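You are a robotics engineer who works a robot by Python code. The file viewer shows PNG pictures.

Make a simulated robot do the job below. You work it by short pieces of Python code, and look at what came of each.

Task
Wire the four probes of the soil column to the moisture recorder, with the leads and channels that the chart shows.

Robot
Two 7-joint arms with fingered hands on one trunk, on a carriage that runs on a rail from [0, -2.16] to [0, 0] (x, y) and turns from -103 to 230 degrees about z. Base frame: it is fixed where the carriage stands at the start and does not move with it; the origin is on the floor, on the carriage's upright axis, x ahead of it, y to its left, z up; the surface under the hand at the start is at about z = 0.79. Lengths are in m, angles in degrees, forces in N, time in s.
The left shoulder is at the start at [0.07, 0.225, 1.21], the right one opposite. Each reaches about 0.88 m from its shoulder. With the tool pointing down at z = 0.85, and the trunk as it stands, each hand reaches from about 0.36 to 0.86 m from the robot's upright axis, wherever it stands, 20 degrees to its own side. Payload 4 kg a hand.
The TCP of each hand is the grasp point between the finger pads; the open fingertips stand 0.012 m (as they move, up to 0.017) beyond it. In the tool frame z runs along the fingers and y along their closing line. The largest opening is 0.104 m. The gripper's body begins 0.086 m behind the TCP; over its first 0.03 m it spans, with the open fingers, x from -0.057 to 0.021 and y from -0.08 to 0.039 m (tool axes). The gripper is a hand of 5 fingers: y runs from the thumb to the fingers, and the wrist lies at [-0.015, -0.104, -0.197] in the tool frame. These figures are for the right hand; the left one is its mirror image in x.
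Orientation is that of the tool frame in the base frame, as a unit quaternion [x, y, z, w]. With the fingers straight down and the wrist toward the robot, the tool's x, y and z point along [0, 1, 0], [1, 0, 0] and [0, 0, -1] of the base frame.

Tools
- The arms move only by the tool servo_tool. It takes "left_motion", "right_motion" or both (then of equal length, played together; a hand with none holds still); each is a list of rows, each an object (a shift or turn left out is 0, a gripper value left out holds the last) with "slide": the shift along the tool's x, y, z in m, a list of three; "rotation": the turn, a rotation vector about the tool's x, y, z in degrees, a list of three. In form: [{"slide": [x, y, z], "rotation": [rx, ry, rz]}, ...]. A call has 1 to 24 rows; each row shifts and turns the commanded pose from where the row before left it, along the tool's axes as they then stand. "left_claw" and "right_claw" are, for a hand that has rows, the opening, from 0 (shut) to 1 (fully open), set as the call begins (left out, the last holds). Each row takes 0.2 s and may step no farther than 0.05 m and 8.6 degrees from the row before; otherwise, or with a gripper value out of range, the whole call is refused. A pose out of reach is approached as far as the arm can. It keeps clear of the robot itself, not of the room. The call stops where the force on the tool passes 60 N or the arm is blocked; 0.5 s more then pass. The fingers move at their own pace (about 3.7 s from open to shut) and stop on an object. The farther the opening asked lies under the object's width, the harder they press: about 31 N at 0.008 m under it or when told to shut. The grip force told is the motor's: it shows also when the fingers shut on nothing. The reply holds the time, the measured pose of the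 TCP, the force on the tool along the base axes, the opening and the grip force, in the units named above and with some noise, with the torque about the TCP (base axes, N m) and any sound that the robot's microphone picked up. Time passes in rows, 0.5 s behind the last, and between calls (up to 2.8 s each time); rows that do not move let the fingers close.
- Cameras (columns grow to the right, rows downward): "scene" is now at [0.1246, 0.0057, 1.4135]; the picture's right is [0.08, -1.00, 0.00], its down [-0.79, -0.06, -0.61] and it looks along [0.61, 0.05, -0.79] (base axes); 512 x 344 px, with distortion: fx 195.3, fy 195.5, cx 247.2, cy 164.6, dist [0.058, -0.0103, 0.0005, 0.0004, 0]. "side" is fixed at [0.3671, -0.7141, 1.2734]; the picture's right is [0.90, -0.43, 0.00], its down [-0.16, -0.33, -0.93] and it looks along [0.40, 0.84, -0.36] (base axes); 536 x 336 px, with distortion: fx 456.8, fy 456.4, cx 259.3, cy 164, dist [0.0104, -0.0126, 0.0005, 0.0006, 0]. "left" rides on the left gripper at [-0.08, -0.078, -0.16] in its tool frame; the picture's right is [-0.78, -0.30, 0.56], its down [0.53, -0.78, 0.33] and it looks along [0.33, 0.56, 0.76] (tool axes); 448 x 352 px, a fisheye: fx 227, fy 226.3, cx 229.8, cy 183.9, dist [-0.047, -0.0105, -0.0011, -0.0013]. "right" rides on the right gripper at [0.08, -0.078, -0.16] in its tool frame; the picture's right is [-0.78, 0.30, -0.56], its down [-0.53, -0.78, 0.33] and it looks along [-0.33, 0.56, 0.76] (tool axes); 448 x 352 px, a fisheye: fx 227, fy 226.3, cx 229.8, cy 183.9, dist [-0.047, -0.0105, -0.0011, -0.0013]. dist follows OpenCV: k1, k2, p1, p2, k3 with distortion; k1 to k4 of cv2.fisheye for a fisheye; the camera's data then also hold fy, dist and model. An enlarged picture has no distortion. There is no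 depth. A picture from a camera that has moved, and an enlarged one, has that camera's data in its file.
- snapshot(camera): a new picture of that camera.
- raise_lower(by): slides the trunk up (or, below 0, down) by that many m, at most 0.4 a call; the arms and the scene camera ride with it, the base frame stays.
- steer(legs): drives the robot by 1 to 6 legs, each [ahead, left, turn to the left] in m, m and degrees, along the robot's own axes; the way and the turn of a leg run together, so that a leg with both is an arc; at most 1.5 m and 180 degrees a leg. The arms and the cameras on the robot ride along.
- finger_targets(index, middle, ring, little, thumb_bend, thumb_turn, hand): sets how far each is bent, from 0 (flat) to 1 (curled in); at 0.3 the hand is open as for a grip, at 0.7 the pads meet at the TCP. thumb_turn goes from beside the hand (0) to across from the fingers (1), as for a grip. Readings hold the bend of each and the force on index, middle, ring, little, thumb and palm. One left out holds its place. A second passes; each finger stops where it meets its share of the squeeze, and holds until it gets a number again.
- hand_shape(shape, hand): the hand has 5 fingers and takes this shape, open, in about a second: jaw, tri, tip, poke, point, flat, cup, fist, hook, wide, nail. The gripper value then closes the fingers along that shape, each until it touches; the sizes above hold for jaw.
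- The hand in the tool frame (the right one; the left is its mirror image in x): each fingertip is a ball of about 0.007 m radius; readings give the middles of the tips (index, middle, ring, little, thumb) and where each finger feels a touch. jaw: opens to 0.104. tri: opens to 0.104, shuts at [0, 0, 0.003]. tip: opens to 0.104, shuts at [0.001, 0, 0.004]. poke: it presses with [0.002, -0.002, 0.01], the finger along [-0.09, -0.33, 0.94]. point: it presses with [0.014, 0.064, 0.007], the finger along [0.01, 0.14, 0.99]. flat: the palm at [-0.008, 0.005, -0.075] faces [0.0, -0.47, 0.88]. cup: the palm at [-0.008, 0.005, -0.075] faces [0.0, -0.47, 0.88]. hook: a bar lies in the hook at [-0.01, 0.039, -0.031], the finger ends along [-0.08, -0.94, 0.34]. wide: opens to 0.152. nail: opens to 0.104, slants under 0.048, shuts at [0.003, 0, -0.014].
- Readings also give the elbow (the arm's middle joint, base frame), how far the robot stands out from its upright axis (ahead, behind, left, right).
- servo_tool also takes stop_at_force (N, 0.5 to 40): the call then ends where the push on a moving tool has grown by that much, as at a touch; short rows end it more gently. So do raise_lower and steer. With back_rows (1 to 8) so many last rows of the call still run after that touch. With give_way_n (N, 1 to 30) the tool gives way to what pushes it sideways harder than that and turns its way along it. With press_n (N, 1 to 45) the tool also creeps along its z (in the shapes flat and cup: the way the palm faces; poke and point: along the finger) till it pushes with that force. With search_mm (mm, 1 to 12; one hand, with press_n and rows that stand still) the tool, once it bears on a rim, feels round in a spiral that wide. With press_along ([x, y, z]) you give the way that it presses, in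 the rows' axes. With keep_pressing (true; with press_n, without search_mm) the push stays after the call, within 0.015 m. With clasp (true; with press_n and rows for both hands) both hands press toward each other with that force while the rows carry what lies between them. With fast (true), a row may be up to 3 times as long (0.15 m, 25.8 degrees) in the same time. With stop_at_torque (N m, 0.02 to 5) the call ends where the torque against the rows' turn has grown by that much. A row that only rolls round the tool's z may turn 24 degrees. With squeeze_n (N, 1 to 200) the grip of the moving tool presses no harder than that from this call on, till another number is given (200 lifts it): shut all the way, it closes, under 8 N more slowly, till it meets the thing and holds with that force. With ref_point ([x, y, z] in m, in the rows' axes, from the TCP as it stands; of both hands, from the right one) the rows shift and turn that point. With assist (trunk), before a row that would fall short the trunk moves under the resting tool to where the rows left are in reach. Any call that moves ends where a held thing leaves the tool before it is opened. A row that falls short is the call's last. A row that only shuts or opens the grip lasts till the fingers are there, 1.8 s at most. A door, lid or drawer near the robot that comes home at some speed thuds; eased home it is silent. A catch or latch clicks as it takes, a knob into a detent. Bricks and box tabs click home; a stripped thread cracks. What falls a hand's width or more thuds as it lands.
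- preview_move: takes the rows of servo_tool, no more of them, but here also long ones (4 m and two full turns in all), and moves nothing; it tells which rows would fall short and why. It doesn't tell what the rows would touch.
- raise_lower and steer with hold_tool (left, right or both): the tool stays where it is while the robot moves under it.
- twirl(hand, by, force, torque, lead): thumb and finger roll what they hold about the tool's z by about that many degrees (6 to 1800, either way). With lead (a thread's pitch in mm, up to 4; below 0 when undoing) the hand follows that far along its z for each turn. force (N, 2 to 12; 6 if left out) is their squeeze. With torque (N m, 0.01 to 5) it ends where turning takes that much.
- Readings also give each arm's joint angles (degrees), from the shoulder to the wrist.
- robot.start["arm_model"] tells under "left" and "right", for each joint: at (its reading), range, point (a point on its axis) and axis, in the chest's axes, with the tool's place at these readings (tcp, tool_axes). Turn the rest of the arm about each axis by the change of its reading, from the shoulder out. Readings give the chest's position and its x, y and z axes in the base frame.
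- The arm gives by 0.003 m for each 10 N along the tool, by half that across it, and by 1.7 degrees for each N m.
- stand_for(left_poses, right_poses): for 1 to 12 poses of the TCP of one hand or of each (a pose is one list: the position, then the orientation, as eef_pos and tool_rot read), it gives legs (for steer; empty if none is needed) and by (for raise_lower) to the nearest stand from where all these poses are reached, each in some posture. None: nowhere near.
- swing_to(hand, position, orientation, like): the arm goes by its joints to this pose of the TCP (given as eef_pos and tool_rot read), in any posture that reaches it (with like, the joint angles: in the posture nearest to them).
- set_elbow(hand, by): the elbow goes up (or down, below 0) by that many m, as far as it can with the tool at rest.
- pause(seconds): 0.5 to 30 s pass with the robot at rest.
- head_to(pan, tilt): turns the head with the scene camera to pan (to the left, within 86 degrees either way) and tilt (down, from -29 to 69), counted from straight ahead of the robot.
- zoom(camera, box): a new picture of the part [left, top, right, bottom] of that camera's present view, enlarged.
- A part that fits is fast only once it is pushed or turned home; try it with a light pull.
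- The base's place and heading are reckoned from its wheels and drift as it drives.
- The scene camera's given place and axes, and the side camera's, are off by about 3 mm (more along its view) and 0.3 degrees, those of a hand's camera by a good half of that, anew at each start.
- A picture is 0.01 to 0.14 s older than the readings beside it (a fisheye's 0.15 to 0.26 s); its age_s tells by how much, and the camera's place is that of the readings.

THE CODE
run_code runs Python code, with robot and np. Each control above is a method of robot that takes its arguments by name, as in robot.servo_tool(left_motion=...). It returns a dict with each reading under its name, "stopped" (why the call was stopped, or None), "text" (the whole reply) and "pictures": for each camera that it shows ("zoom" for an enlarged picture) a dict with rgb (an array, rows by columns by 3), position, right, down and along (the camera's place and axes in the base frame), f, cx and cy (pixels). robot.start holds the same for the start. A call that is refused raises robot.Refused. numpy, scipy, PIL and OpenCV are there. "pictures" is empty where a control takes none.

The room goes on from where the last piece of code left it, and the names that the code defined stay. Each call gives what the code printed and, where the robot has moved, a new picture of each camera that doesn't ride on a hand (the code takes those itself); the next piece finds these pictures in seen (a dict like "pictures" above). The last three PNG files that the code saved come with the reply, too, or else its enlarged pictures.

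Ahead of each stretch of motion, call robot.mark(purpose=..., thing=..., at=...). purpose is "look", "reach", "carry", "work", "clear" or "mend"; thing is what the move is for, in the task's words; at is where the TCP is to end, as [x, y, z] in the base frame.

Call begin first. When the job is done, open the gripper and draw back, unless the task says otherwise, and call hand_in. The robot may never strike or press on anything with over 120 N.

Request:
begin()

```text
The code runs in /workdir/runs/start0.
clock: 0.0
left_eef_pos: [0.5612, 0.2839, 1.1011]
left_tool_rot: [0.707, 0.707, 0.001, 0.0]
left_ft_force: [0.8, 0.6, -0.4]
left_wrist_torque: [0.0, 0.01, 0.0]
left_gripper_width: 0.1037
left_finger_force: 0.0
left_shape: jaw
left_bend: [0.3, 0.3, 0.3, 0.3, 0.3, 0.97]
left_finger forces: [0.1, 0.0, 0.0, 0.0, 0.1, 0.0]
left_fingertips: [[-0.0066, 0.0577, 0.0029], [0.0111, 0.0585, 0.004], [0.0283, 0.0598, -0.0003], [0.043, 0.0574, -0.0187], [-0.0005, -0.0589, 0.0019]]
left_joint angles: [55.7, 46.4, -26.3, 111.7, 51.0, -103.1, 34.5]
left_elbow: [0.2773, 0.4641, 1.0881]
right_eef_pos: [0.6322, -0.1494, 1.1143]
right_tool_rot: [0.707, 0.707, 0.001, 0.0]
right_ft_force: [-0.4, -1.0, 0.3]
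right_wrist_torque: [0.04, -0.02, 0.02]
right_gripper_width: 0.1037
right_finger_force: 0.1
right_shape: jaw
right_bend: [0.3, 0.3, 0.3, 0.3, 0.3, 0.97]
right_finger forces: [0.0, 0.1, 0.0, 0.0, 0.0, 0.1]
right_fingertips: [[0.0059, 0.0581, 0.0035], [-0.0102, 0.0597, 0.0051], [-0.0283, 0.0591, -0.0005], [-0.0434, 0.0574, -0.0189], [-0.0005, -0.0596, 0.0024]]
right_joint angles: [79.1, 33.1, -56.7, 96.0, -128.1, 95.5, -130.8]
right_elbow: [0.3624, -0.3948, 1.1623]
trunk travel left (down, up): [-0.705, 0.235]
robot x, y, heading: [-0.0008, -0.0007, 0.1]
stands out: [0.707, 0.228, 0.546, 2.38]
chest position: [-0.0009, 0.0002, 1.2092]
chest axes: [[1.0, 0.0, 0.0], [0.0, 1.0, 0.0], [0.0, 0.0, 1.0]]
head pan, tilt: [4.4, 52.4]
at 0 s; pictures: scene, side
```

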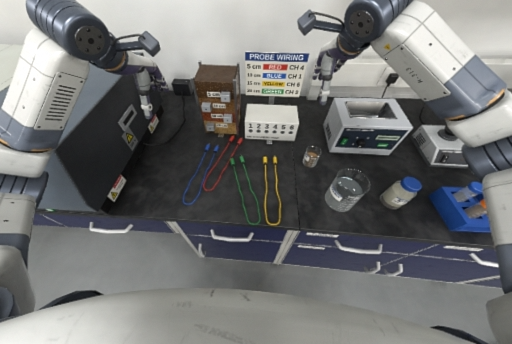

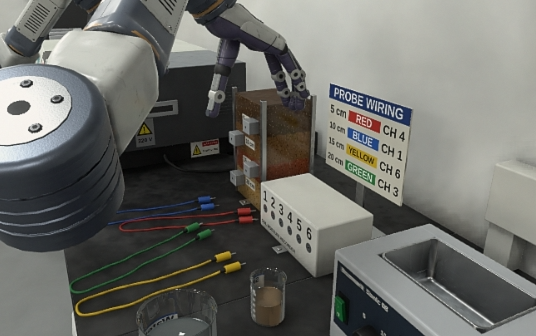

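```python
from PIL import Image
import cv2, os
print(os.getcwd())
print(robot.start.keys())
def save(p,name):
    Image.fromarray(p['rgb']).save(name)
Z={}
def zoom(cam,box,name):
    r=robot.zoom(camera=cam,box=box); p=r['pictures']['zoom']; Z[name]=p; save(p,name+'.png'); return p
p=zoom('scene',[180,45,320,150],'a')
print({k:(v if k!='rgb' else v.shape) for k,v in p.items()})
p=zoom('scene',[170,125,300,235],'b')
p=zoom('side',[215,75,415,290],'c')
print({k:(v if k!='rgb' else v.shape) for k,v in p.items()})
print(robot.start['arm_model'])
```

```text
/workdir/runs/start0
dict_keys(['stopped', 'text', 'clock', 'left_eef_pos', 'left_tool_rot', 'left_ft_force', 'left_wrist_torque', 'left_gripper_width', 'left_finger_force', 'left_shape', 'left_bend', 'left_finger forces', 'left_fingertips', 'left_joint angles', 'left_elbow', 'right_eef_pos', 'right_tool_rot', 'right_ft_force', 'right_wrist_torque', 'right_gripper_width', 'right_finger_force', 'right_shape', 'right_bend', 'right_finger forces', 'right_fingertips', 'right_joint angles', 'right_elbow', 'trunk travel left (down, up)', 'robot x, y, heading', 'stands out', 'chest position', 'chest axes', 'head pan, tilt', 'pictures', 'arm_model'])
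{'position': array([0.1246, 0.0057, 1.4135]), 'right': array([ 0.0764, -0.9971,  0.    ]), 'down': array([-0.7897, -0.0605, -0.6105]), 'along': array([ 0.6087,  0.0466, -0.792 ]), 'f': 656.5, 'cx': 246.8, 'cy': 394.2, 'age_s': 0.052, 'rgb': (346, 512, 3)}
{'position': array([ 0.3671, -0.7141,  1.2734]), 'right': array([ 0.9006, -0.4346,  0.    ]), 'down': array([-0.1584, -0.3282, -0.9312]), 'along': array([ 0.4047,  0.8387, -0.3644]), 'f': 704.8, 'cx': 182.2, 'cy': 137.4, 'age_s': 0.042, 'rgb': (332, 536, 3)}
{'left': {'at': [55.66, 46.43, -26.25, 111.74, 51.02, -103.12, 34.54], 'range': [[-66.0, 170.0], [-23.0, 147.0], [-147.0, 147.0], [2.0, 144.0], [-164.0, 164.0], [-115.0, 115.0], [-172.0, 172.0]], 'point': [[0.07, 0.155, 0.0], [0.07, 0.225, 0.0], [0.128, 0.2989, -0.0397], [0.2789, 0.4652, -0.121], [0.3469, 0.42, -0.0561], [0.4567, 0.2999, 0.0884], [0.4898, 0.3, 0.0445]], 'axis': [[0.0, -1.0, 0.0], [0.5641, 0.0, 0.8257], [-0.5691, -0.7246, 0.3888], [0.2871, -0.6181, -0.7318], [-0.5049, 0.5516, -0.664], [-0.4522, -0.8242, -0.3408], [-0.6015, -0.0003, 0.7989]], 'slides': [False, False, False, False, False, False, False], 'tcp': [0.5611, 0.285, -0.1089], 'tool_axes': [[-0.0008, 1.0, -0.0002], [1.0, 0.0008, -0.0005], [-0.0005, -0.0002, -1.0]]}, 'right': {'at': [79.12, 33.06, -56.65, 96.03, -128.13, 95.49, -130.79], 'range': [[-66.0, 170.0], [-23.0, 147.0], [-147.0, 147.0], [2.0, 144.0], [-164.0, 164.0], [-115.0, 115.0], [-172.0, 172.0]], 'point': [[0.07, -0.155, 0.0], [0.07, -0.225, 0.0], [0.1539, -0.2806, -0.0161], [0.3608, -0.3965, -0.0447], [0.4257, -0.3287, 0.001], [0.5261, -0.1647, 0.1028], [0.5592, -0.1647, 0.0589]], 'axis': [[0.0, -1.0, 0.0], [-0.1888, 0.0, -0.982], [0.823, -0.5455, -0.1582], [-0.1367, -0.4607, 0.877], [0.4618, 0.7536, 0.4679], [-0.605, 0.6533, -0.4552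], [0.6015, 0.0004, -0.7989]], 'slides': [False, False, False, False, False, False, False], 'tcp': [0.6305, -0.1496, -0.0945], 'tool_axes': [[-0.0001, 1.0, 0.0004], [1.0, 0.0001, -0.0004], [-0.0004, 0.0004, -1.0]]}}
at 0 s; pictures: a.png, b.png, c.png
```

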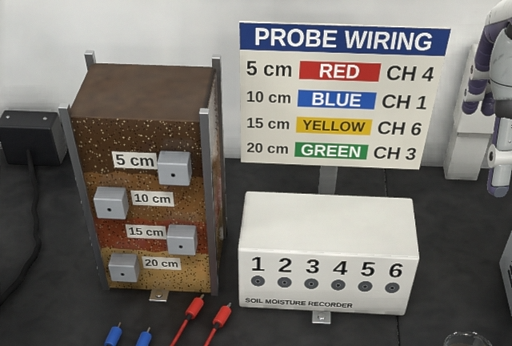

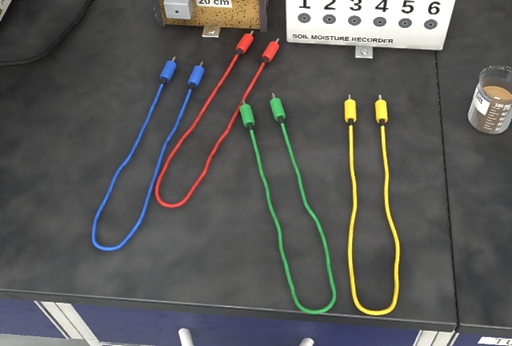

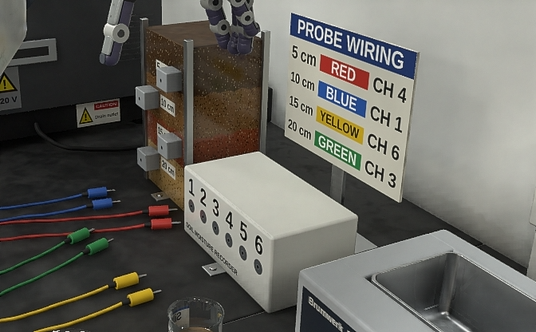

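```python
def big(p,name,s=2):
    im=Image.fromarray(p['rgb']); im=im.resize((im.width*s,im.height*s),Image.LANCZOS); im.save(name)
def zoom(cam,box,name,s=2):
    r=robot.zoom(camera=cam,box=box); p=r['pictures']['zoom']; Z[name]=p; big(p,name+'.png',s); print(name,p['rgb'].shape,p['f'],p['cx'],p['cy']); return p
zoom('scene',[185,80,260,142],'s_col')
zoom('scene',[235,100,305,148],'s_rec')
zoom('side',[215,105,295,200],'d_col');
```

```text
s_col (346, 512, 3) 1102.4 394.3 472.1
s_rec (346, 512, 3) 1415.5 91.8 465.2
d_col (332, 536, 3) 1595.2 283.0 206.0
at 0 s; pictures: s_col.png, s_rec.png, d_col.png
```

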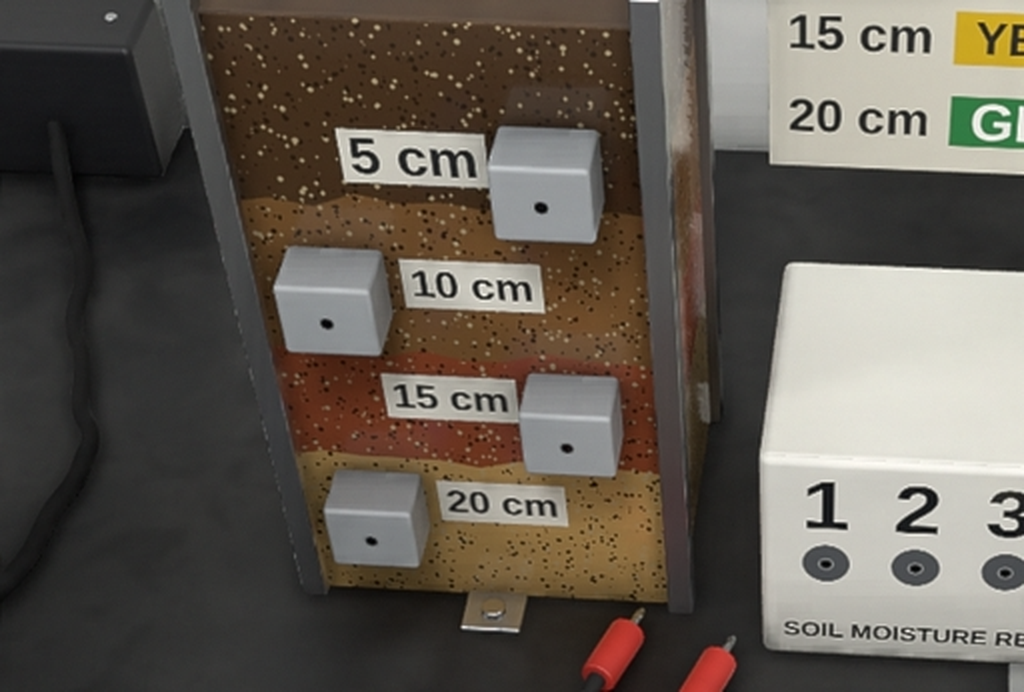

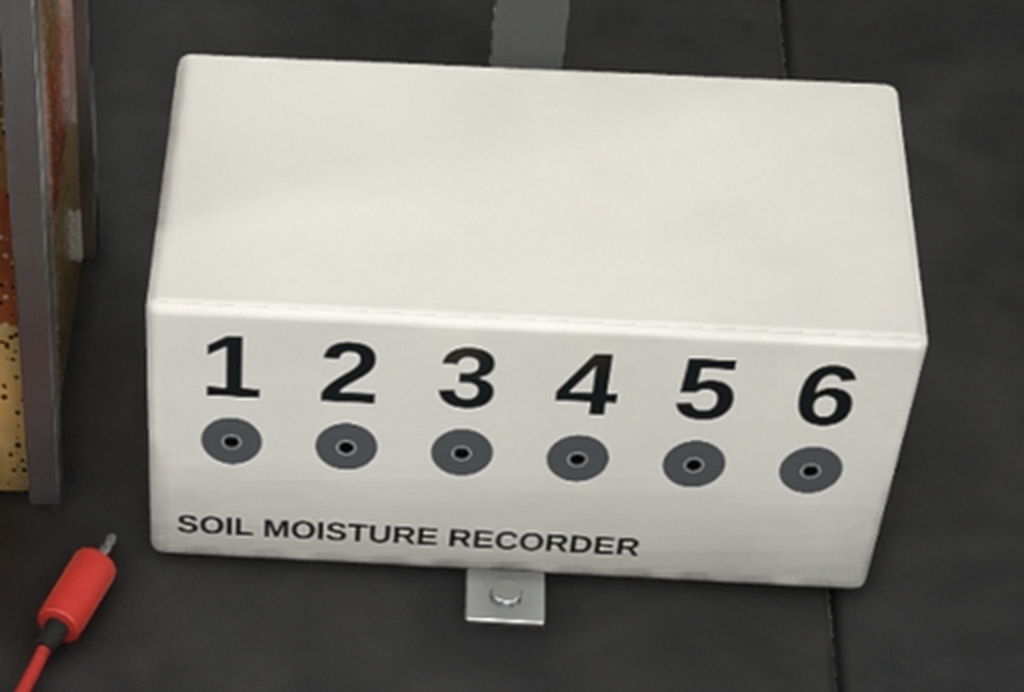

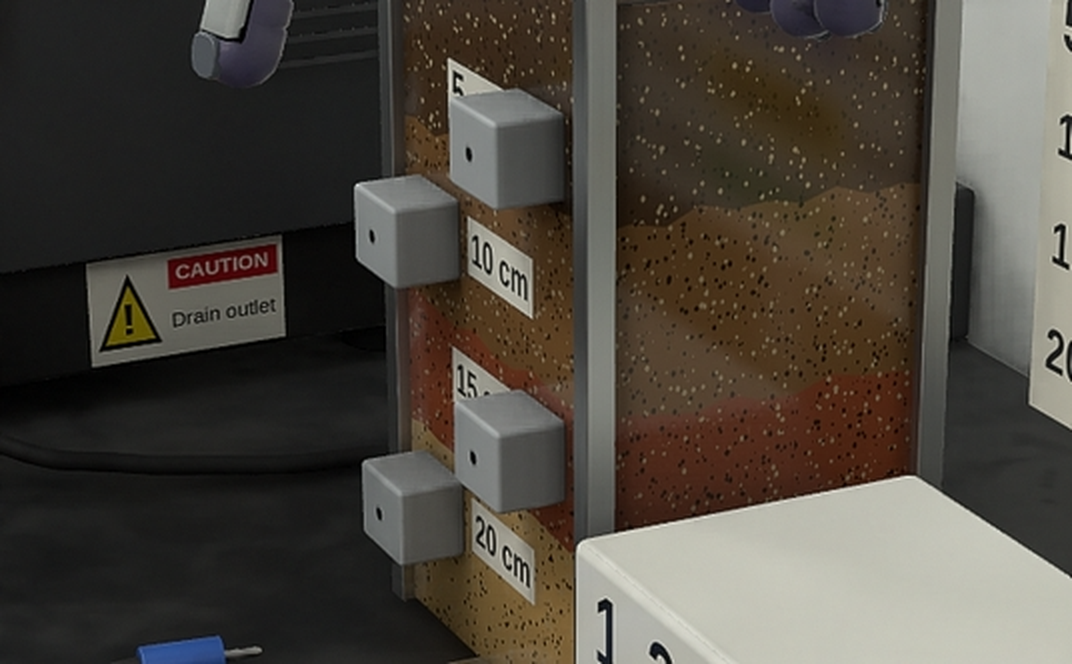

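```python
zoom('side',[250,180,340,275],'d_rec')
zoom('side',[170,185,270,280],'d_plug')
zoom('scene',[198,128,285,175],'s_plug');
```

```text
d_rec (332, 536, 3) 1595.2 143.4 -55.9
d_plug (332, 536, 3) 1596.6 405.2 -73.6
s_plug (346, 512, 3) 1153.2 289.5 249.6
at 0 s; pictures: d_rec.png, d_plug.png, s_plug.png
```

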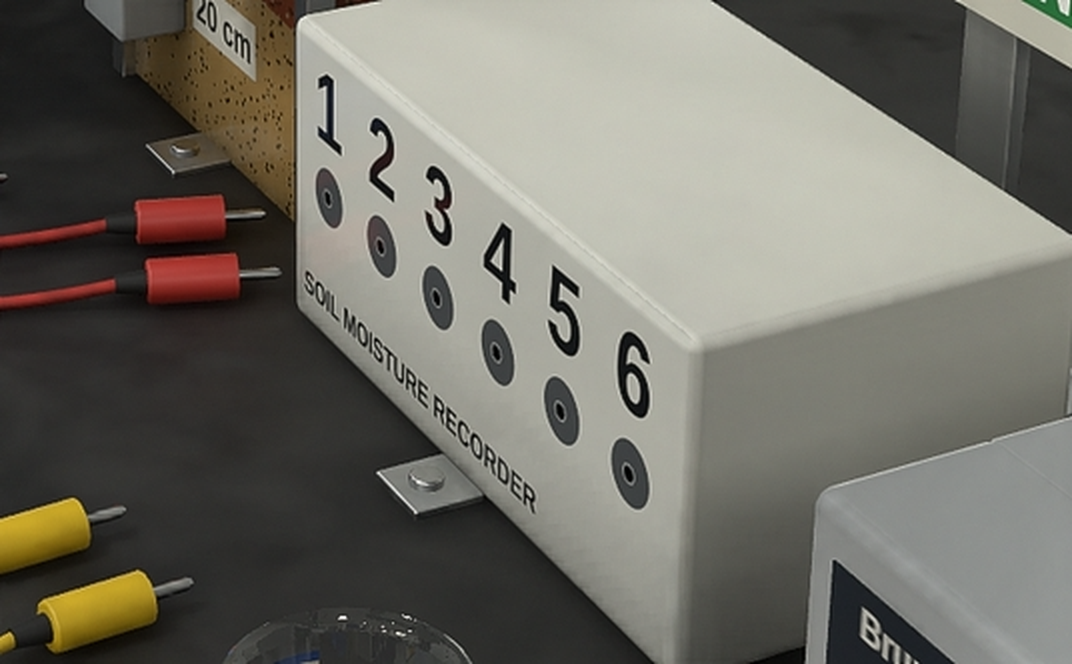

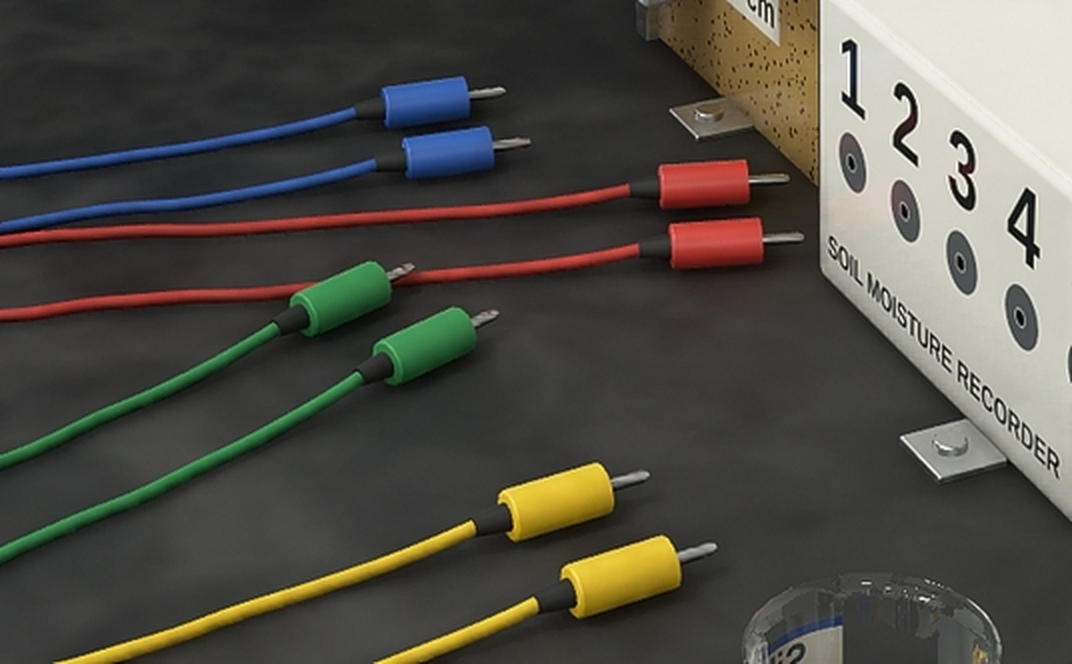

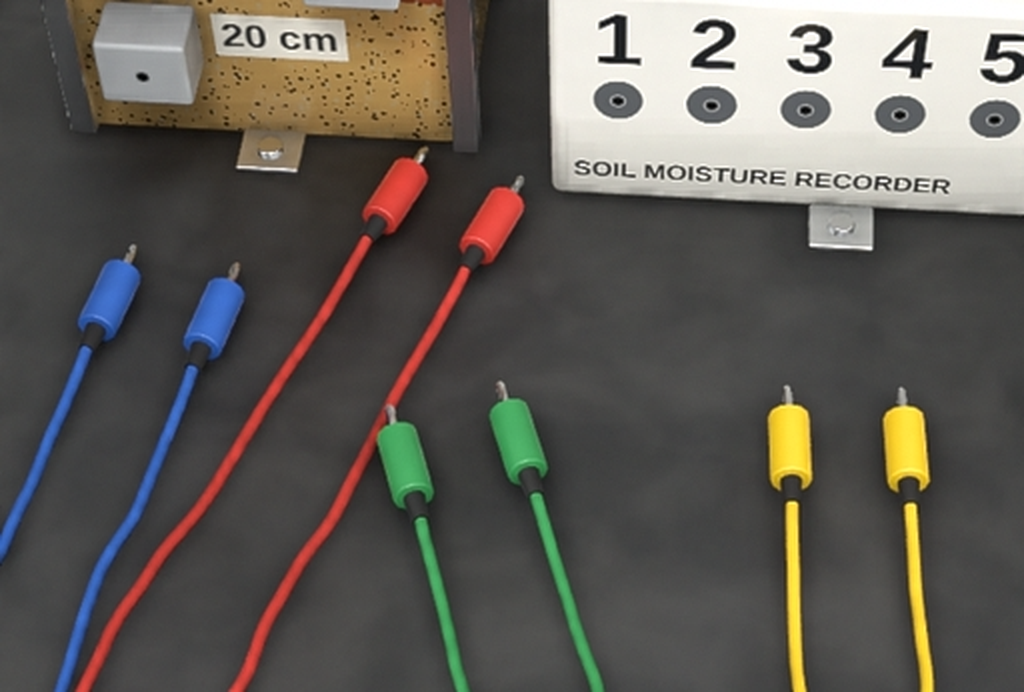

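```python
np.set_printoptions(precision=4,suppress=True,linewidth=150)
def ray(p,uv,s=2):
    u=(uv[0]+.5)/s-.5; v=(uv[1]+.5)/s-.5
    d=np.array(p['along'])+np.array(p['right'])*(u-p['cx'])/p['f']+np.array(p['down'])*(v-p['cy'])/p.get('fy',p['f'])
    return np.array(p['position'],float),d/np.linalg.norm(d)
def tri(rays):
    A=np.zeros((3,3));b=np.zeros(3)
    for o,d in rays:
        M=np.eye(3)-np.outer(d,d);A+=M;b+=M@o
    x=np.linalg.solve(A,b)
    return x,[ (np.eye(3)-np.outer(d,d))@(x-o) for o,d in rays]
def proj(p,X,s=2):
    d=np.array(X)-np.array(p['position']); z=d@np.array(p['along'])
    u=p['cx']+p['f']*(d@np.array(p['right']))/z; v=p['cy']+p.get('fy',p['f'])*(d@np.array(p['down']))/z
    return np.array([(u+.5)*s-.5,(v+.5)*s-.5])
def dark(p,uv,r=5,s=2):
    g=p['rgb'].astype(float).mean(2); u=(uv[0]+.5)/s-.5; v=(uv[1]+.5)/s-.5
    for _ in range(3):
        yy,xx=np.mgrid[0:g.shape[0],0:g.shape[1]]
        m=((xx-u)**2+(yy-v)**2<=r*r)
        lo=g[m].min(); hi=np.percentile(g[m],75)
        w=np.clip((lo+hi)/2-g,0,None)*m
        u=(w*xx).sum()/w.sum(); v=(w*yy).sum()/w.sum()
    return ((u+.5)*s-.5,(v+.5)*s-.5)
S={}
obs={'p5':('s_col',(541,207),'d_col',(468,154)),'p10':('s_col',(327,323),'d_col',(372,236)),'p15':('s_col',(567,448),'d_col',(473,457)),'p20':('s_col',(371,541),'d_col',(379,513)),
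'c1':('s_rec',(231,441),'d_rec',(328,198)),'c2':('s_rec',(346,447),'d_rec',(380,246)),'c3':('s_rec',(461,453),'d_rec',(437,298)),'c4':('s_rec',(577,459),'d_rec',(497,352)),'c5':('s_rec',(693,465),'d_rec',(560,411)),'c6':('s_rec',(810,470),'d_rec',(629,473))}
for k,(a,ua,b,ub) in obs.items():
    ua=dark(Z[a],ua,4); ub=dark(Z[b],ub,3.5)
    x,res=tri([ray(Z[a],ua),ray(Z[b],ub)]); S[k]=x; print(k,np.round(ua,1),np.round(ub,1),x,res[0])
# plugs: tip, strain-relief end
pl={'b1':((133,245),(87,347),(506,91),(356,111)),'b2':((236,263),(194,366),(530,142),(375,164)),
'r1':((426,148),(368,237),(789,178),(630,190)),'r2':((521,176),(466,267),(804,237),(639,249)),
'g1':((389,405),(419,518),(413,265),(277,326)),'g2':((499,381),(535,492),(498,313),(359,375)),
'y1':((787,385),(792,500),(649,474),(473,525)),'y2':((901,387),(910,503),(717,546),(537,602))}
P={}
for k,(a,b,c,d) in pl.items():
    t,r1=tri([ray(Z['s_plug'],a),ray(Z['d_plug'],c)]); e,r2=tri([ray(Z['s_plug'],b),ray(Z['d_plug'],d)])
    P[k]=(t,e); v=t-e
    print(k,t,e,np.linalg.norm(v).round(4),np.degrees(np.arctan2(v[1],v[0])).round(1),r1[0],r2[0])
print('bolt col',tri([ray(Z['s_plug'],(270,148)),ray(Z['d_plug'],(709,110))]))
print('bolt rec',tri([ray(Z['s_plug'],(841,222)),ray(Z['d_plug'],(950,440))]))
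print('rec top FL',tri([ray(Z['s_rec'],(149,305)),ray(Z['d_rec'],(299,20))]))
print('rec top FR',tri([ray(Z['s_rec'],(925,342)),ray(Z['d_rec'],(697,348))]))
print('rec bot FL',tri([ray(Z['s_rec'],(153,549)),ray(Z['d_rec'],(299,306))]))
```

```text
p5 [540.7 207.6] [468.3 153.7] [0.7428 0.1338 0.9939] [0.0005 0.     0.0007]
p10 [326.4 323.6] [371.4 235.9] [0.7425 0.2124 0.9446] [0.0005 0.     0.0007]
p15 [566.4 447.9] [472.7 457.5] [0.7429 0.1334 0.895 ] [0.0005 0.     0.0006]
p20 [370.8 540.8] [378.8 513.5] [0.7427 0.2121 0.8456] [0.0005 0.0001 0.0006]
c1 [231.1 441.5] [327.4 198. ] [0.7433 0.0393 0.8454] [0.0004 0.0001 0.0005]
c2 [345.7 447.2] [380.1 246.6] [0.7435 0.0058 0.8453] [0.0004 0.     0.0004]
c3 [461.2 453. ] [436.2 297.8] [ 0.7436 -0.0279  0.8453] [0.0004 0.0001 0.0004]
c4 [577.  458.9] [496.  352.8] [ 0.7438 -0.0616  0.8452] [0.0004 0.     0.0004]
c5 [693.3 464.7] [559.9 411.1] [ 0.7439 -0.0952  0.8452] [0.0004 0.     0.0004]
c6 [810.1 470.7] [628.  473.1] [ 0.7439 -0.1289  0.8453] [0.0004 0.0001 0.0004]
b1 [0.6994 0.2135 0.8029] [0.6484 0.2197 0.8035] 0.0514 -7.0 [0.0004 0.0001 0.0004] [0.0003 0.0001 0.0003]
b2 [0.6932 0.1744 0.8027] [0.6422 0.1805 0.8034] 0.0514 -6.9 [0.0002 0.     0.0002] [0.0001 0.     0.    ]
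r1 [0.7577 0.1125 0.8034] [0.7094 0.1282 0.803 ] 0.0508 -18.0 [0.0005 0.0001 0.0005] [0.0002 0.     0.0002]
r2 [0.7453 0.0752 0.8032] [0.6968 0.0908 0.8032] 0.0509 -17.8 [0.0003 0.     0.0003] [0.0001 0.     0.0001]
g1 [0.6304 0.1104 0.8033] [0.583  0.0944 0.8025] 0.0501 18.7 [0.0004 0.0001 0.0004] [0.0003 0.0001 0.0002]
g2 [0.6443 0.0736 0.8025] [0.5959 0.0567 0.803 ] 0.0512 19.2 [0.0001 0.     0.0001] [0. 0. 0.]
y1 [ 0.6502 -0.0264  0.8026] [ 0.599  -0.0292  0.803 ] 0.0513 3.1 [0.0002 0.     0.0002] [-0.0001 -0.     -0.0001]
y2 [ 0.6524 -0.066   0.8026] [ 0.6015 -0.0686  0.8025] 0.051 2.9 [0.0003 0.0001 0.0003] [0.0002 0.     0.0001]
bolt col (array([0.756 , 0.1721, 0.8013]), [array([0.0008, 0.0001, 0.0009]), array([-0.0008, -0.0001, -0.0009])])
bolt rec (array([ 0.7324, -0.0447,  0.8011]), [array([0.0003, 0.    , 0.0003]), array([-0.0003, -0.    , -0.0003])])
rec top FL (array([0.7456, 0.0631, 0.8928]), [array([0.0004, 0.    , 0.0005]), array([-0.0004, -0.    , -0.0005])])
rec top FR (array([ 0.7467, -0.1525,  0.8925]), [array([0.0003, 0.    , 0.0004]), array([-0.0003, -0.    , -0.0004])])
rec bot FL (array([0.7456, 0.0628, 0.7973]), [array([0.0004, 0.0001, 0.0004]), array([-0.0004, -0.0001, -0.0004])])
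at 0 s; pictures: none, as the robot has not moved
```

```python
zoom('side',[150,0,350,130],'d_hand')
for c in ['left','right']:
    r=robot.snapshot(camera=c); p=r['pictures'][c]; Z[c+'0']=p; big(p,c+'0.png'); print({k:(v if k!='rgb' else v.shape) for k,v in p.items()})
```

```text
d_hand (332, 536, 3) 1165.8 291.7 418.5
{'position': array([0.4843, 0.2042, 1.2619]), 'right': array([-0.2952, -0.777 , -0.556 ]), 'down': array([-0.7779,  0.5334, -0.3323]), 'along': array([ 0.5547,  0.3345, -0.7618]), 'f': 227.0, 'cx': 229.8, 'cy': 183.9, 'fy': 226.3, 'dist': array([-0.047 , -0.0105, -0.0011, -0.0013]), 'model': 'fisheye', 'age_s': 0.174, 'rgb': (352, 448, 3)}
{'position': array([ 0.5519, -0.0693,  1.2759]), 'right': array([ 0.2968, -0.7752,  0.5577]), 'down': array([-0.7763, -0.5359, -0.3319]), 'along': array([ 0.5561, -0.3345, -0.7608]), 'f': 227.0, 'cx': 229.8, 'cy': 183.9, 'fy': 226.3, 'dist': array([-0.047 , -0.0105, -0.0011, -0.0013]), 'model': 'fisheye', 'age_s': 0.237, 'rgb': (352, 448, 3)}
at 0 s; pictures: d_hand.png, left0.png, right0.png
```

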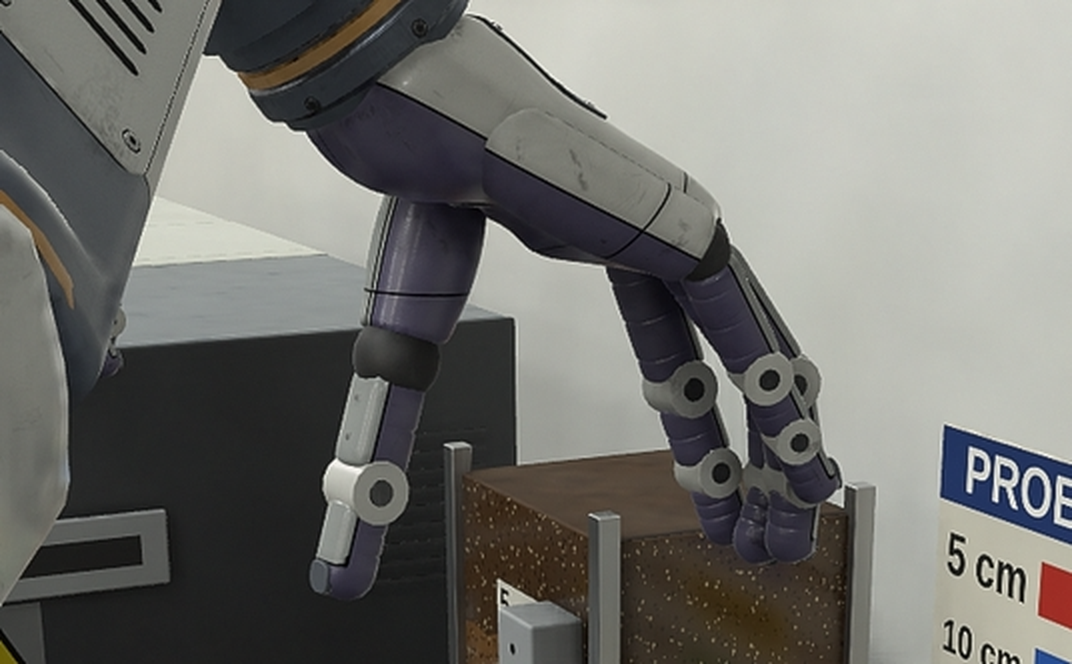

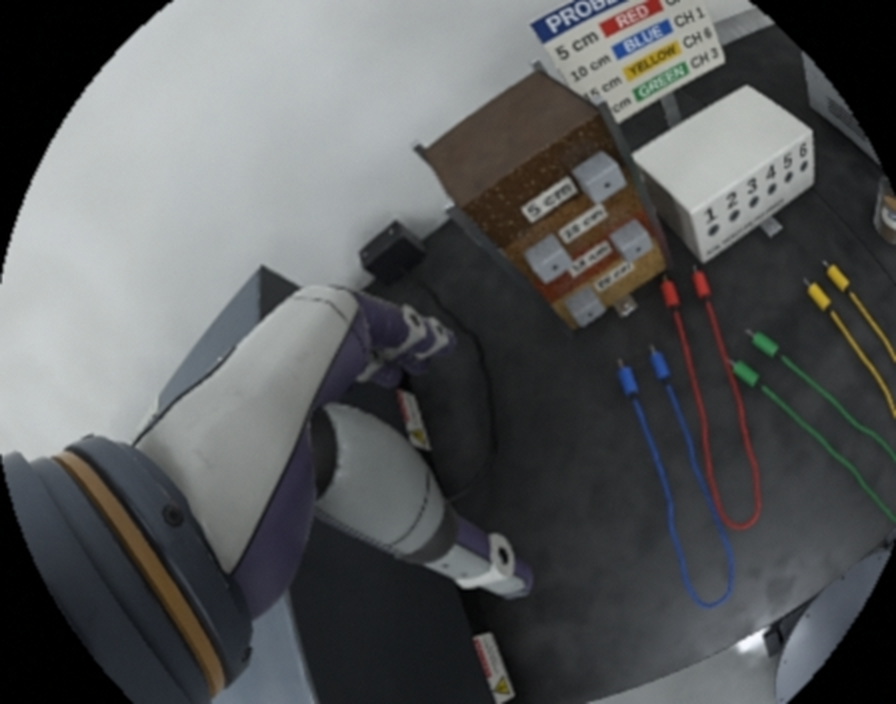

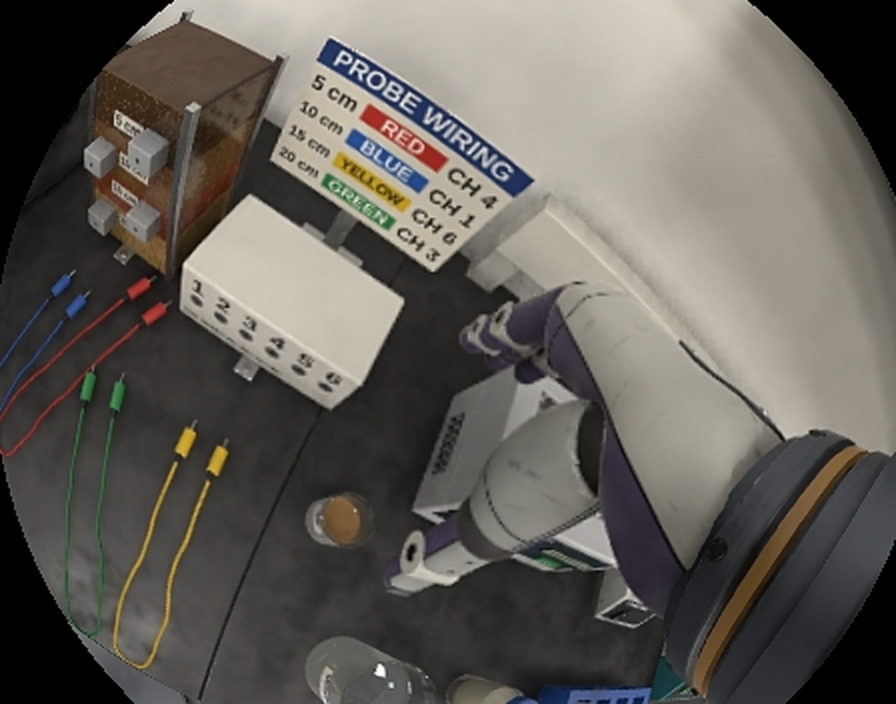

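```python
zoom('scene',[20,10,260,240],'s_left')
zoom('scene',[270,0,512,240],'s_right')
zoom('side',[0,0,536,336],'d_all');
```

```text
s_left (346, 512, 3) 300.5 394.5 230.7
s_right (346, 512, 3) 288.7 132.8 235.2
d_all (332, 536, 3) 451.2 260.0 162.0
at 0 s; pictures: s_left.png, s_right.png, d_all.png
```

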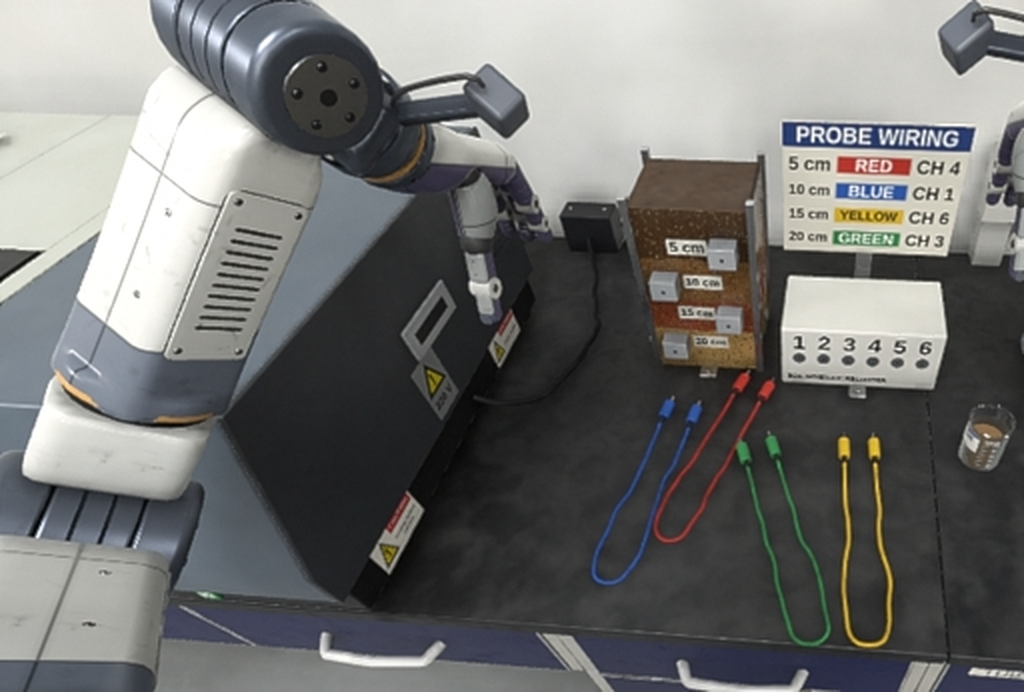

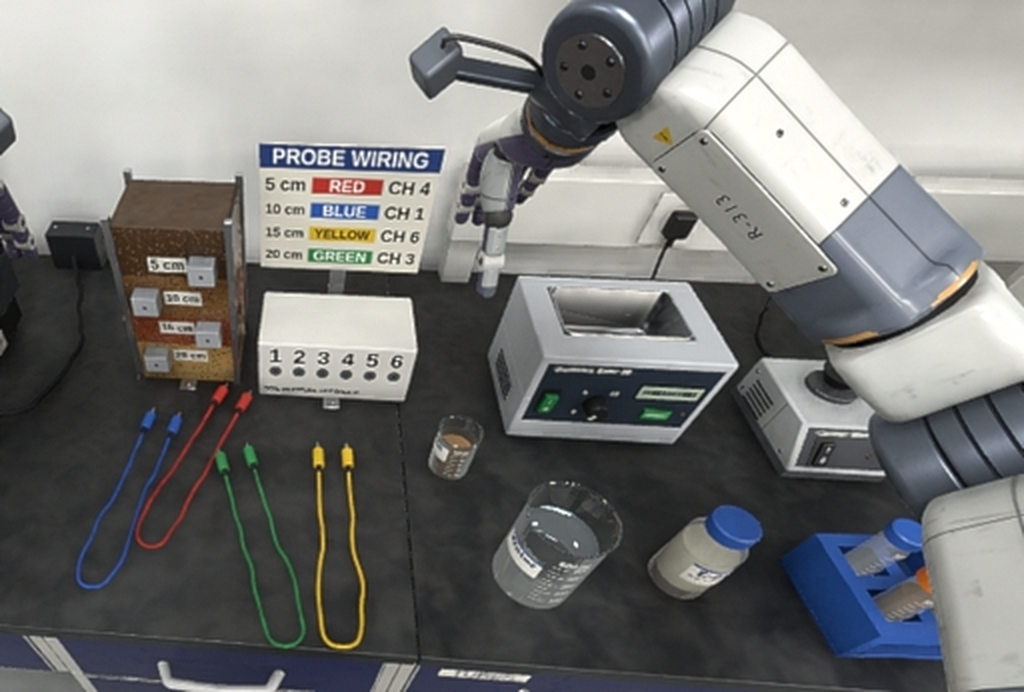

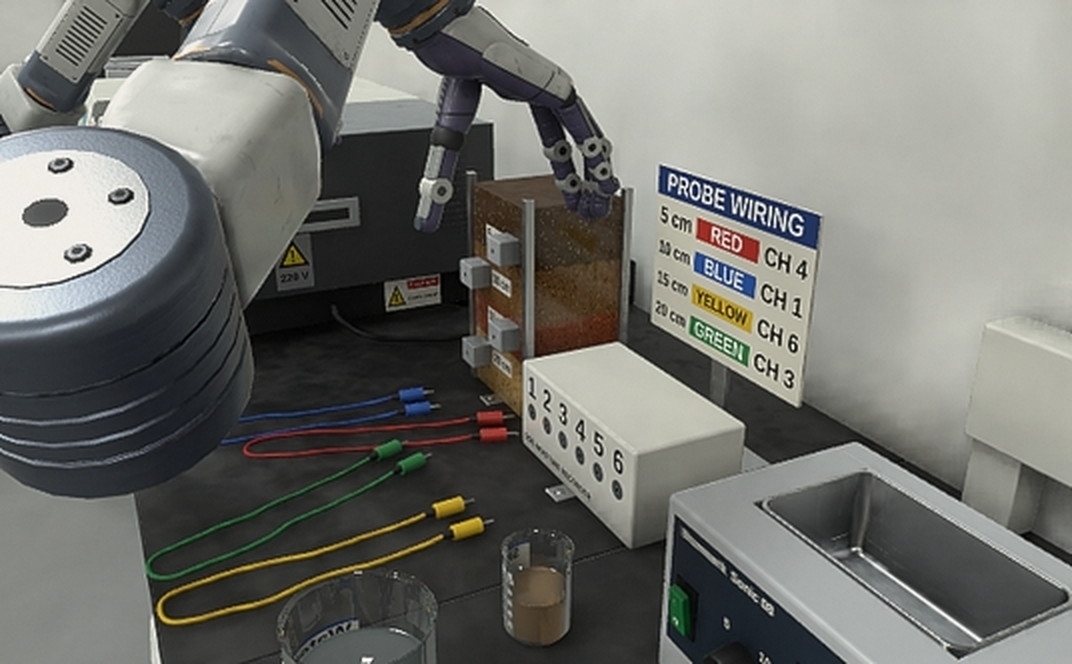

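```python
def onz(p,uv,z,s=2):
    o,d=ray(p,uv,s); return o+d*(z-o[2])/d[2]
T=lambda a,ua,b,ub: tri([ray(Z[a],ua),ray(Z[b],ub)])[0]
print('col post FL top',T('s_left',(621,200),'d_all',(470,172)))
print('col post FR top',T('s_left',(750,202),'d_all',(528,200)))
print('col post BR top',T('s_left',(761,155),'d_all',(627,189)))
print('block p5 front TR',T('s_col',(597,172),'d_col',(497,124)),'back TR',T('s_col',(599,131),'d_col',(563,115)),'front BR',T('s_col',(596,241),'d_col',(498,208)), 'front TL',T('s_col',(490,169),'d_col',(450,98)))
print('small beaker top',T('s_right',(460,432),'d_all',(538,545)))
print('big beaker top',T('s_right',(574,521),'d_all',(358,608)))
print('bath top FL',T('s_right',(537,357),'d_all',(672,494)))
print('oven base',onz(Z['s_left'],(372,608),.795),onz(Z['s_left'],(535,297),.795))
print('oven label',T('s_left',(434,378),'d_all',(294,250)))
o,d=ray(Z['s_left'],(222,418)); print('oven top front', o+d*(0.53-o[1])/d[1])
o,d=ray(Z['d_all'],(493,121)); print('oven top back', o+d*(0.53-o[1])/d[1])
print('table edge',onz(Z['s_left'],(540,622),.795),onz(Z['s_left'],(940,655),.795))
for n,uv in {'blue':(610,582),'red':(670,540),'green':(810,643),'yellow':(868,645)}.items(): print(n,onz(Z['s_left'],uv,.797))
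print('chart',T('s_left',(783,122),'d_all',(660,165)),T('s_left',(975,126),'d_all',(822,213)))

from scipy.spatial.transform import Rotation as R
from scipy.optimize import least_squares
AM=robot.start['arm_model']
def fk(hand,q,chest=np.array([0,0,1.2092]),Rc=np.eye(3)):
    m=AM[hand]; Rr=np.eye(3); t=np.zeros(3); pts=[]
    for i in range(7):
        p=np.array(m['point'][i]); a=np.array(m['axis'][i]); a=a/np.linalg.norm(a)
        pts.append(chest+Rc@(Rr@p+t))
        th=np.radians(q[i]-m['at'][i]); K=np.array([[0,-a[2],a[1]],[a[2],0,-a[0]],[-a[1],a[0],0]])
        Ri=np.eye(3)+np.sin(th)*K+(1-np.cos(th))*K@K
        t=t+Rr@(p-Ri@p); Rr=Rr@Ri
    return chest+Rc@(Rr@np.array(m['tcp'])+t), Rc@Rr@np.array(m['tool_axes']).T, np.array(pts)
print(fk('left',AM['left']['at']))
```

```text
col post FL top [0.7649 0.2476 1.0546]
col post FR top [0.7681 0.0998 1.0548]
col post BR top [0.8863 0.0998 1.0531]
block p5 front TR [0.7435 0.1145 1.0079] back TR [0.7665 0.1169 1.0075] front BR [0.7447 0.1169 0.9812] front TL [0.7435 0.1491 1.0071]
small beaker top [ 0.6278 -0.2013  0.8671]
big beaker top [ 0.4671 -0.2803  0.9211]
bath top FL [ 0.6889 -0.2824  0.9417]
oven base [0.3638 0.4822 0.795 ] [0.91   0.4865 0.795 ]
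oven label [0.5941 0.4529 0.9264]
oven top front [0.4385 0.53   1.0187]
oven top back [0.922  0.53   1.0659]
table edge [0.3621 0.2936 0.795 ] [ 0.3588 -0.1336  0.795 ]
blue [0.4133 0.2298 0.797 ]
red [0.4719 0.1734 0.797 ]
green [0.3604 0.0021 0.797 ]
yellow [ 0.3629 -0.0586  0.797 ]
chart [0.9097 0.0738 1.0824] [ 0.9127 -0.1611  1.0842]
(array([0.5611, 0.285 , 1.1003]), array([[-0.0008,  1.    , -0.0005],
       [ 1.    ,  0.0008, -0.0002],
       [-0.0002, -0.0005, -1.    ]]), array([[0.07  , 0.155 , 1.2092],
       [0.07  , 0.225 , 1.2092],
       [0.128 , 0.2989, 1.1695],
       [0.2789, 0.4652, 1.0882],
       [0.3469, 0.42  , 1.1531],
       [0.4567, 0.2999, 1.2976],
       [0.4898, 0.3   , 1.2537]]))
at 0 s; pictures: none, as the robot has not moved
```

```python
def Rtool(yaw=0,pitch=30,roll=0):
    R0=np.array([[-1,0,0],[0,1,0],[0,0,-1.]]).T
    return (R.from_euler('z',yaw,degrees=True)*R.from_euler('x',roll,degrees=True)*R.from_euler('y',-pitch,degrees=True)).as_matrix()@R0
print(Rtool())
rng=np.array(AM['left']['range'])
def ik(pos,Rt,q0,chest,Rc,hand='left',w=0.0003,qref=None):
    qref=q0 if qref is None else qref
    def f(q):
        p,Rm,pts=fk(hand,q,chest,Rc)
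        return np.r_[(p-pos)*10,R.from_matrix(Rm@Rt.T).as_rotvec()*2,w*(q-qref)]
    s=least_squares(f,np.clip(q0,rng[:,0]+1,rng[:,1]-1),bounds=(rng[:,0],rng[:,1]),max_nfev=60)
    return s.x,np.linalg.norm(s.fun[:6])
G={}
for k,(t,e) in P.items():
    a=(t-e);a[2]=0;a/=np.linalg.norm(a); c=t-a*0.028; G[k]=(c,np.degrees(np.arctan2(a[1],a[0])))
poses={k:(c,Rtool(y)) for k,(c,y) in G.items()}
for k in ['p5','p10','p15','p20','c1','c3','c4','c6']: poses[k]=(S[k]-[0.014,0,0],Rtool(0))
import time
for (by,hd,dz) in [(0,0,0),(0,-30,0.1),(-0.12,-15,0.12),(-0.15,-25,0.12),(-0.25,0,0.1),(-0.2,-15,0.12)]:
    ch=np.array([0,by,1.2092+dz]);Rc=R.from_euler('z',hd,degrees=True).as_matrix()
    print('==',by,hd,dz)
    q0=np.array([70,35,-40,80,60,-80,-40.])
    for k in ['b1','r1','g1','y2','p5','p10','p20','c6']:
        q,e=ik(*poses[k],q0,ch,Rc); pts=fk('left',q,ch,Rc)[2]
        print(k,q.round(0),round(e,3),pts[3].round(2),pts[5].round(2))
```

```text
[[-0.866  0.     0.5  ]
 [ 0.     1.     0.   ]
 [-0.5    0.    -0.866]]
== 0 0 0
b1 [ 32.   9. -31.  76. -22. -87. 118.] 0.001 [0.26 0.27 0.93] [0.55 0.13 0.97]
r1 [ 44.   2. -42.  57. -16. -78. 119.] 0.001 [0.32 0.22 0.98] [0.59 0.06 0.97]
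g1 [  38.   -6.  -44.   64.  -23. -113.  149.] 0.001 [0.29 0.18 0.95] [ 0.53 -0.03  0.97]
y2 [ 61. -23. -87.  31.  23. -97. 164.] 0.024 [0.34 0.07 1.06] [ 0.52 -0.17  0.97]
p5 [  60.   -1.  -39.   63.  -13. -108.  121.] 0.001 [0.37 0.21 1.05] [0.62 0.03 1.16]
p10 [  52.    7.  -34.   68.  -15. -102.  117.] 0.001 [0.35 0.25 1.01] [0.62 0.11 1.11]
p20 [ 48.   7. -39.  59. -14. -91. 126.] 0.001 [0.33 0.25 0.99] [0.62 0.11 1.01]
c6 [ 69. -23. -90.  27.  30. -80. 156.] 0.64 [0.36 0.07 1.1 ] [ 0.56 -0.16  1.02]
== 0 -30 0.1
b1 [  3.  11.  16.  86. -33. -72. 114.] 0.001 [0.24 0.2  0.98] [0.55 0.13 0.97]
r1 [ 14.  19.  -5.  74. -25. -72. 120.] 0.001 [0.31 0.21 1.  ] [0.59 0.06 0.97]
g1 [  57.   39. -102.   80.   49.  -98. -156.] 0.0 [0.47 0.22 1.16] [ 0.53 -0.03  0.97]
y2 [  61.   16. -104.   60.   47.  -96. -168.] 0.001 [0.46 0.08 1.14] [ 0.52 -0.18  0.97]
p5 [ 108.   44. -147.   93.   65.  -79. -172.] 0.085 [0.5  0.24 1.37] [0.61 0.03 1.15]
p10 [ 102.   54. -147.   92.   54.  -74. -172.] 0.1 [0.49 0.29 1.33] [0.61 0.1  1.1 ]
p20 [  83.   48. -139.   78.   53.  -67. -172.] 0.001 [0.5  0.26 1.27] [0.62 0.11 1.01]
c6 [  78.    0. -147.   42.   85.  -71. -172.] 0.304 [ 0.45 -0.01  1.22] [ 0.59 -0.21  1.01]
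== -0.12 -15 0.12
b1 [ 11.  17.   4.  72. -27. -62. 112.] 0.001 [0.23 0.15 1.01] [0.55 0.13 0.97]
r1 [ 23.  19. -14.  60. -21. -59. 116.] 0.001 [0.29 0.14 1.04] [0.59 0.06 0.97]
g1 [  59.   33. -107.   73.   44.  -90. -166.] 0.0 [0.41 0.18 1.17] [ 0.53 -0.03  0.97]
y2 [ 29.   5. -42.  59. -21. -95. 153.] 0.001 [0.3  0.05 1.04] [ 0.52 -0.18  0.97]
p5 [ 31.  21. -12.  82. -20. -97. 113.] 0.001 [0.33 0.15 1.07] [0.62 0.03 1.16]
p10 [ 25.  24.  -4.  78. -19. -85. 111.] 0.001 [0.31 0.17 1.06] [0.62 0.11 1.11]
p20 [ 26.  26. -15.  62. -16. -72. 125.] 0.001 [0.31 0.18 1.06] [0.62 0.11 1.01]
c6 [ 59. -12. -73.   7.  14. -73. 156.] 0.031 [ 0.38 -0.08  1.16] [ 0.62 -0.23  1.01]
== -0.15 -25 0.12
b1 [  9.   6.  40.  77. -32. -51.  90.] 0.001 [0.24 0.04 1.  ] [0.55 0.13 0.97]
r1 [ 12.  15.  18.  69. -27. -54.  99.] 0.001 [0.28 0.07 1.01] [0.59 0.06 0.97]
g1 [  54.   51. -103.   82.   42.  -88. -162.] 0.0 [0.43 0.17 1.19] [ 0.53 -0.03  0.97]
y2 [ 16.  14. -25.  75. -26. -96. 148.] 0.001 [0.29 0.04 1.02] [ 0.52 -0.18  0.97]
p5 [ 20.  21.  13.  91. -26. -93. 101.] 0.001 [0.32 0.09 1.04] [0.62 0.03 1.16]
p10 [ 16.  21.  25.  84. -25. -79.  97.] 0.001 [0.31 0.1  1.03] [0.62 0.11 1.11]
p20 [ 12.  25.  14.  69. -22. -68. 113.] 0.001 [0.3  0.12 1.03] [0.62 0.11 1.01]
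c6 [ 41.  12. -40.  49. -12. -91. 150.] 0.001 [ 0.39 -0.02  1.08] [ 0.62 -0.23  1.01]
== -0.25 0 0.1
b1 [ 28.  21. -10.  53. -17. -52. 106.] 0.001 [0.24 0.09 1.04] [0.55 0.13 0.97]
r1 [ 38.  16. -23.  42. -14. -46. 106.] 0.001 [0.29 0.06 1.06] [0.59 0.06 0.97]
g1 [ 26.  16. -29.  66. -21. -88. 141.] 0.001 [0.23 0.06 1.02] [ 0.53 -0.03  0.97]
y2 [ 30.   5. -42.  63. -23. -88. 141.] 0.001 [ 0.25 -0.01  1.02] [ 0.52 -0.18  0.97]
p5 [ 44.  20. -23.  68. -11. -85. 108.] 0.001 [0.31 0.09 1.09] [0.62 0.03 1.16]
p10 [ 43.  25. -21.  58.  -8. -72. 108.] 0.001 [0.3  0.11 1.1 ] [0.62 0.11 1.11]
p20 [ 46.  23. -34.  37.  -6. -57. 120.] 0.001 [0.31 0.1  1.1 ] [0.62 0.11 1.01]
c6 [ 58. -11. -68.  17.   4. -71. 147.] 0.002 [ 0.35 -0.11  1.14] [ 0.62 -0.23  1.01]
== -0.2 -15 0.12
b1 [ 12.  15.  21.  67. -26. -52.  98.] 0.001 [0.24 0.07 1.02] [0.55 0.13 0.97]
r1 [ 20.  19.   1.  59. -21. -51. 103.] 0.001 [0.28 0.07 1.03] [0.59 0.06 0.97]
g1 [  58.   43. -107.   76.   40.  -84. -169.] 0.0 [0.39 0.15 1.19] [ 0.53 -0.03  0.97]
y2 [ 21.  12. -32.  70. -25. -92. 145.] 0.001 [0.27 0.02 1.02] [ 0.52 -0.18  0.97]
p5 [ 27.  24.  -1.  83. -19. -90. 105.] 0.001 [0.32 0.09 1.06] [0.62 0.03 1.16]
p10 [ 23.  27.   6.  75. -17. -77. 103.] 0.001 [0.3  0.11 1.06] [0.62 0.11 1.11]
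p20 [ 24.  30.  -7.  58. -14. -65. 118.] 0.001 [0.3  0.12 1.07] [0.62 0.11 1.01]
c6 [ 46.   6. -48.  41. -10. -85. 148.] 0.001 [ 0.37 -0.05  1.1 ] [ 0.62 -0.23  1.01]
at 0 s; pictures: none, as the robot has not moved
```

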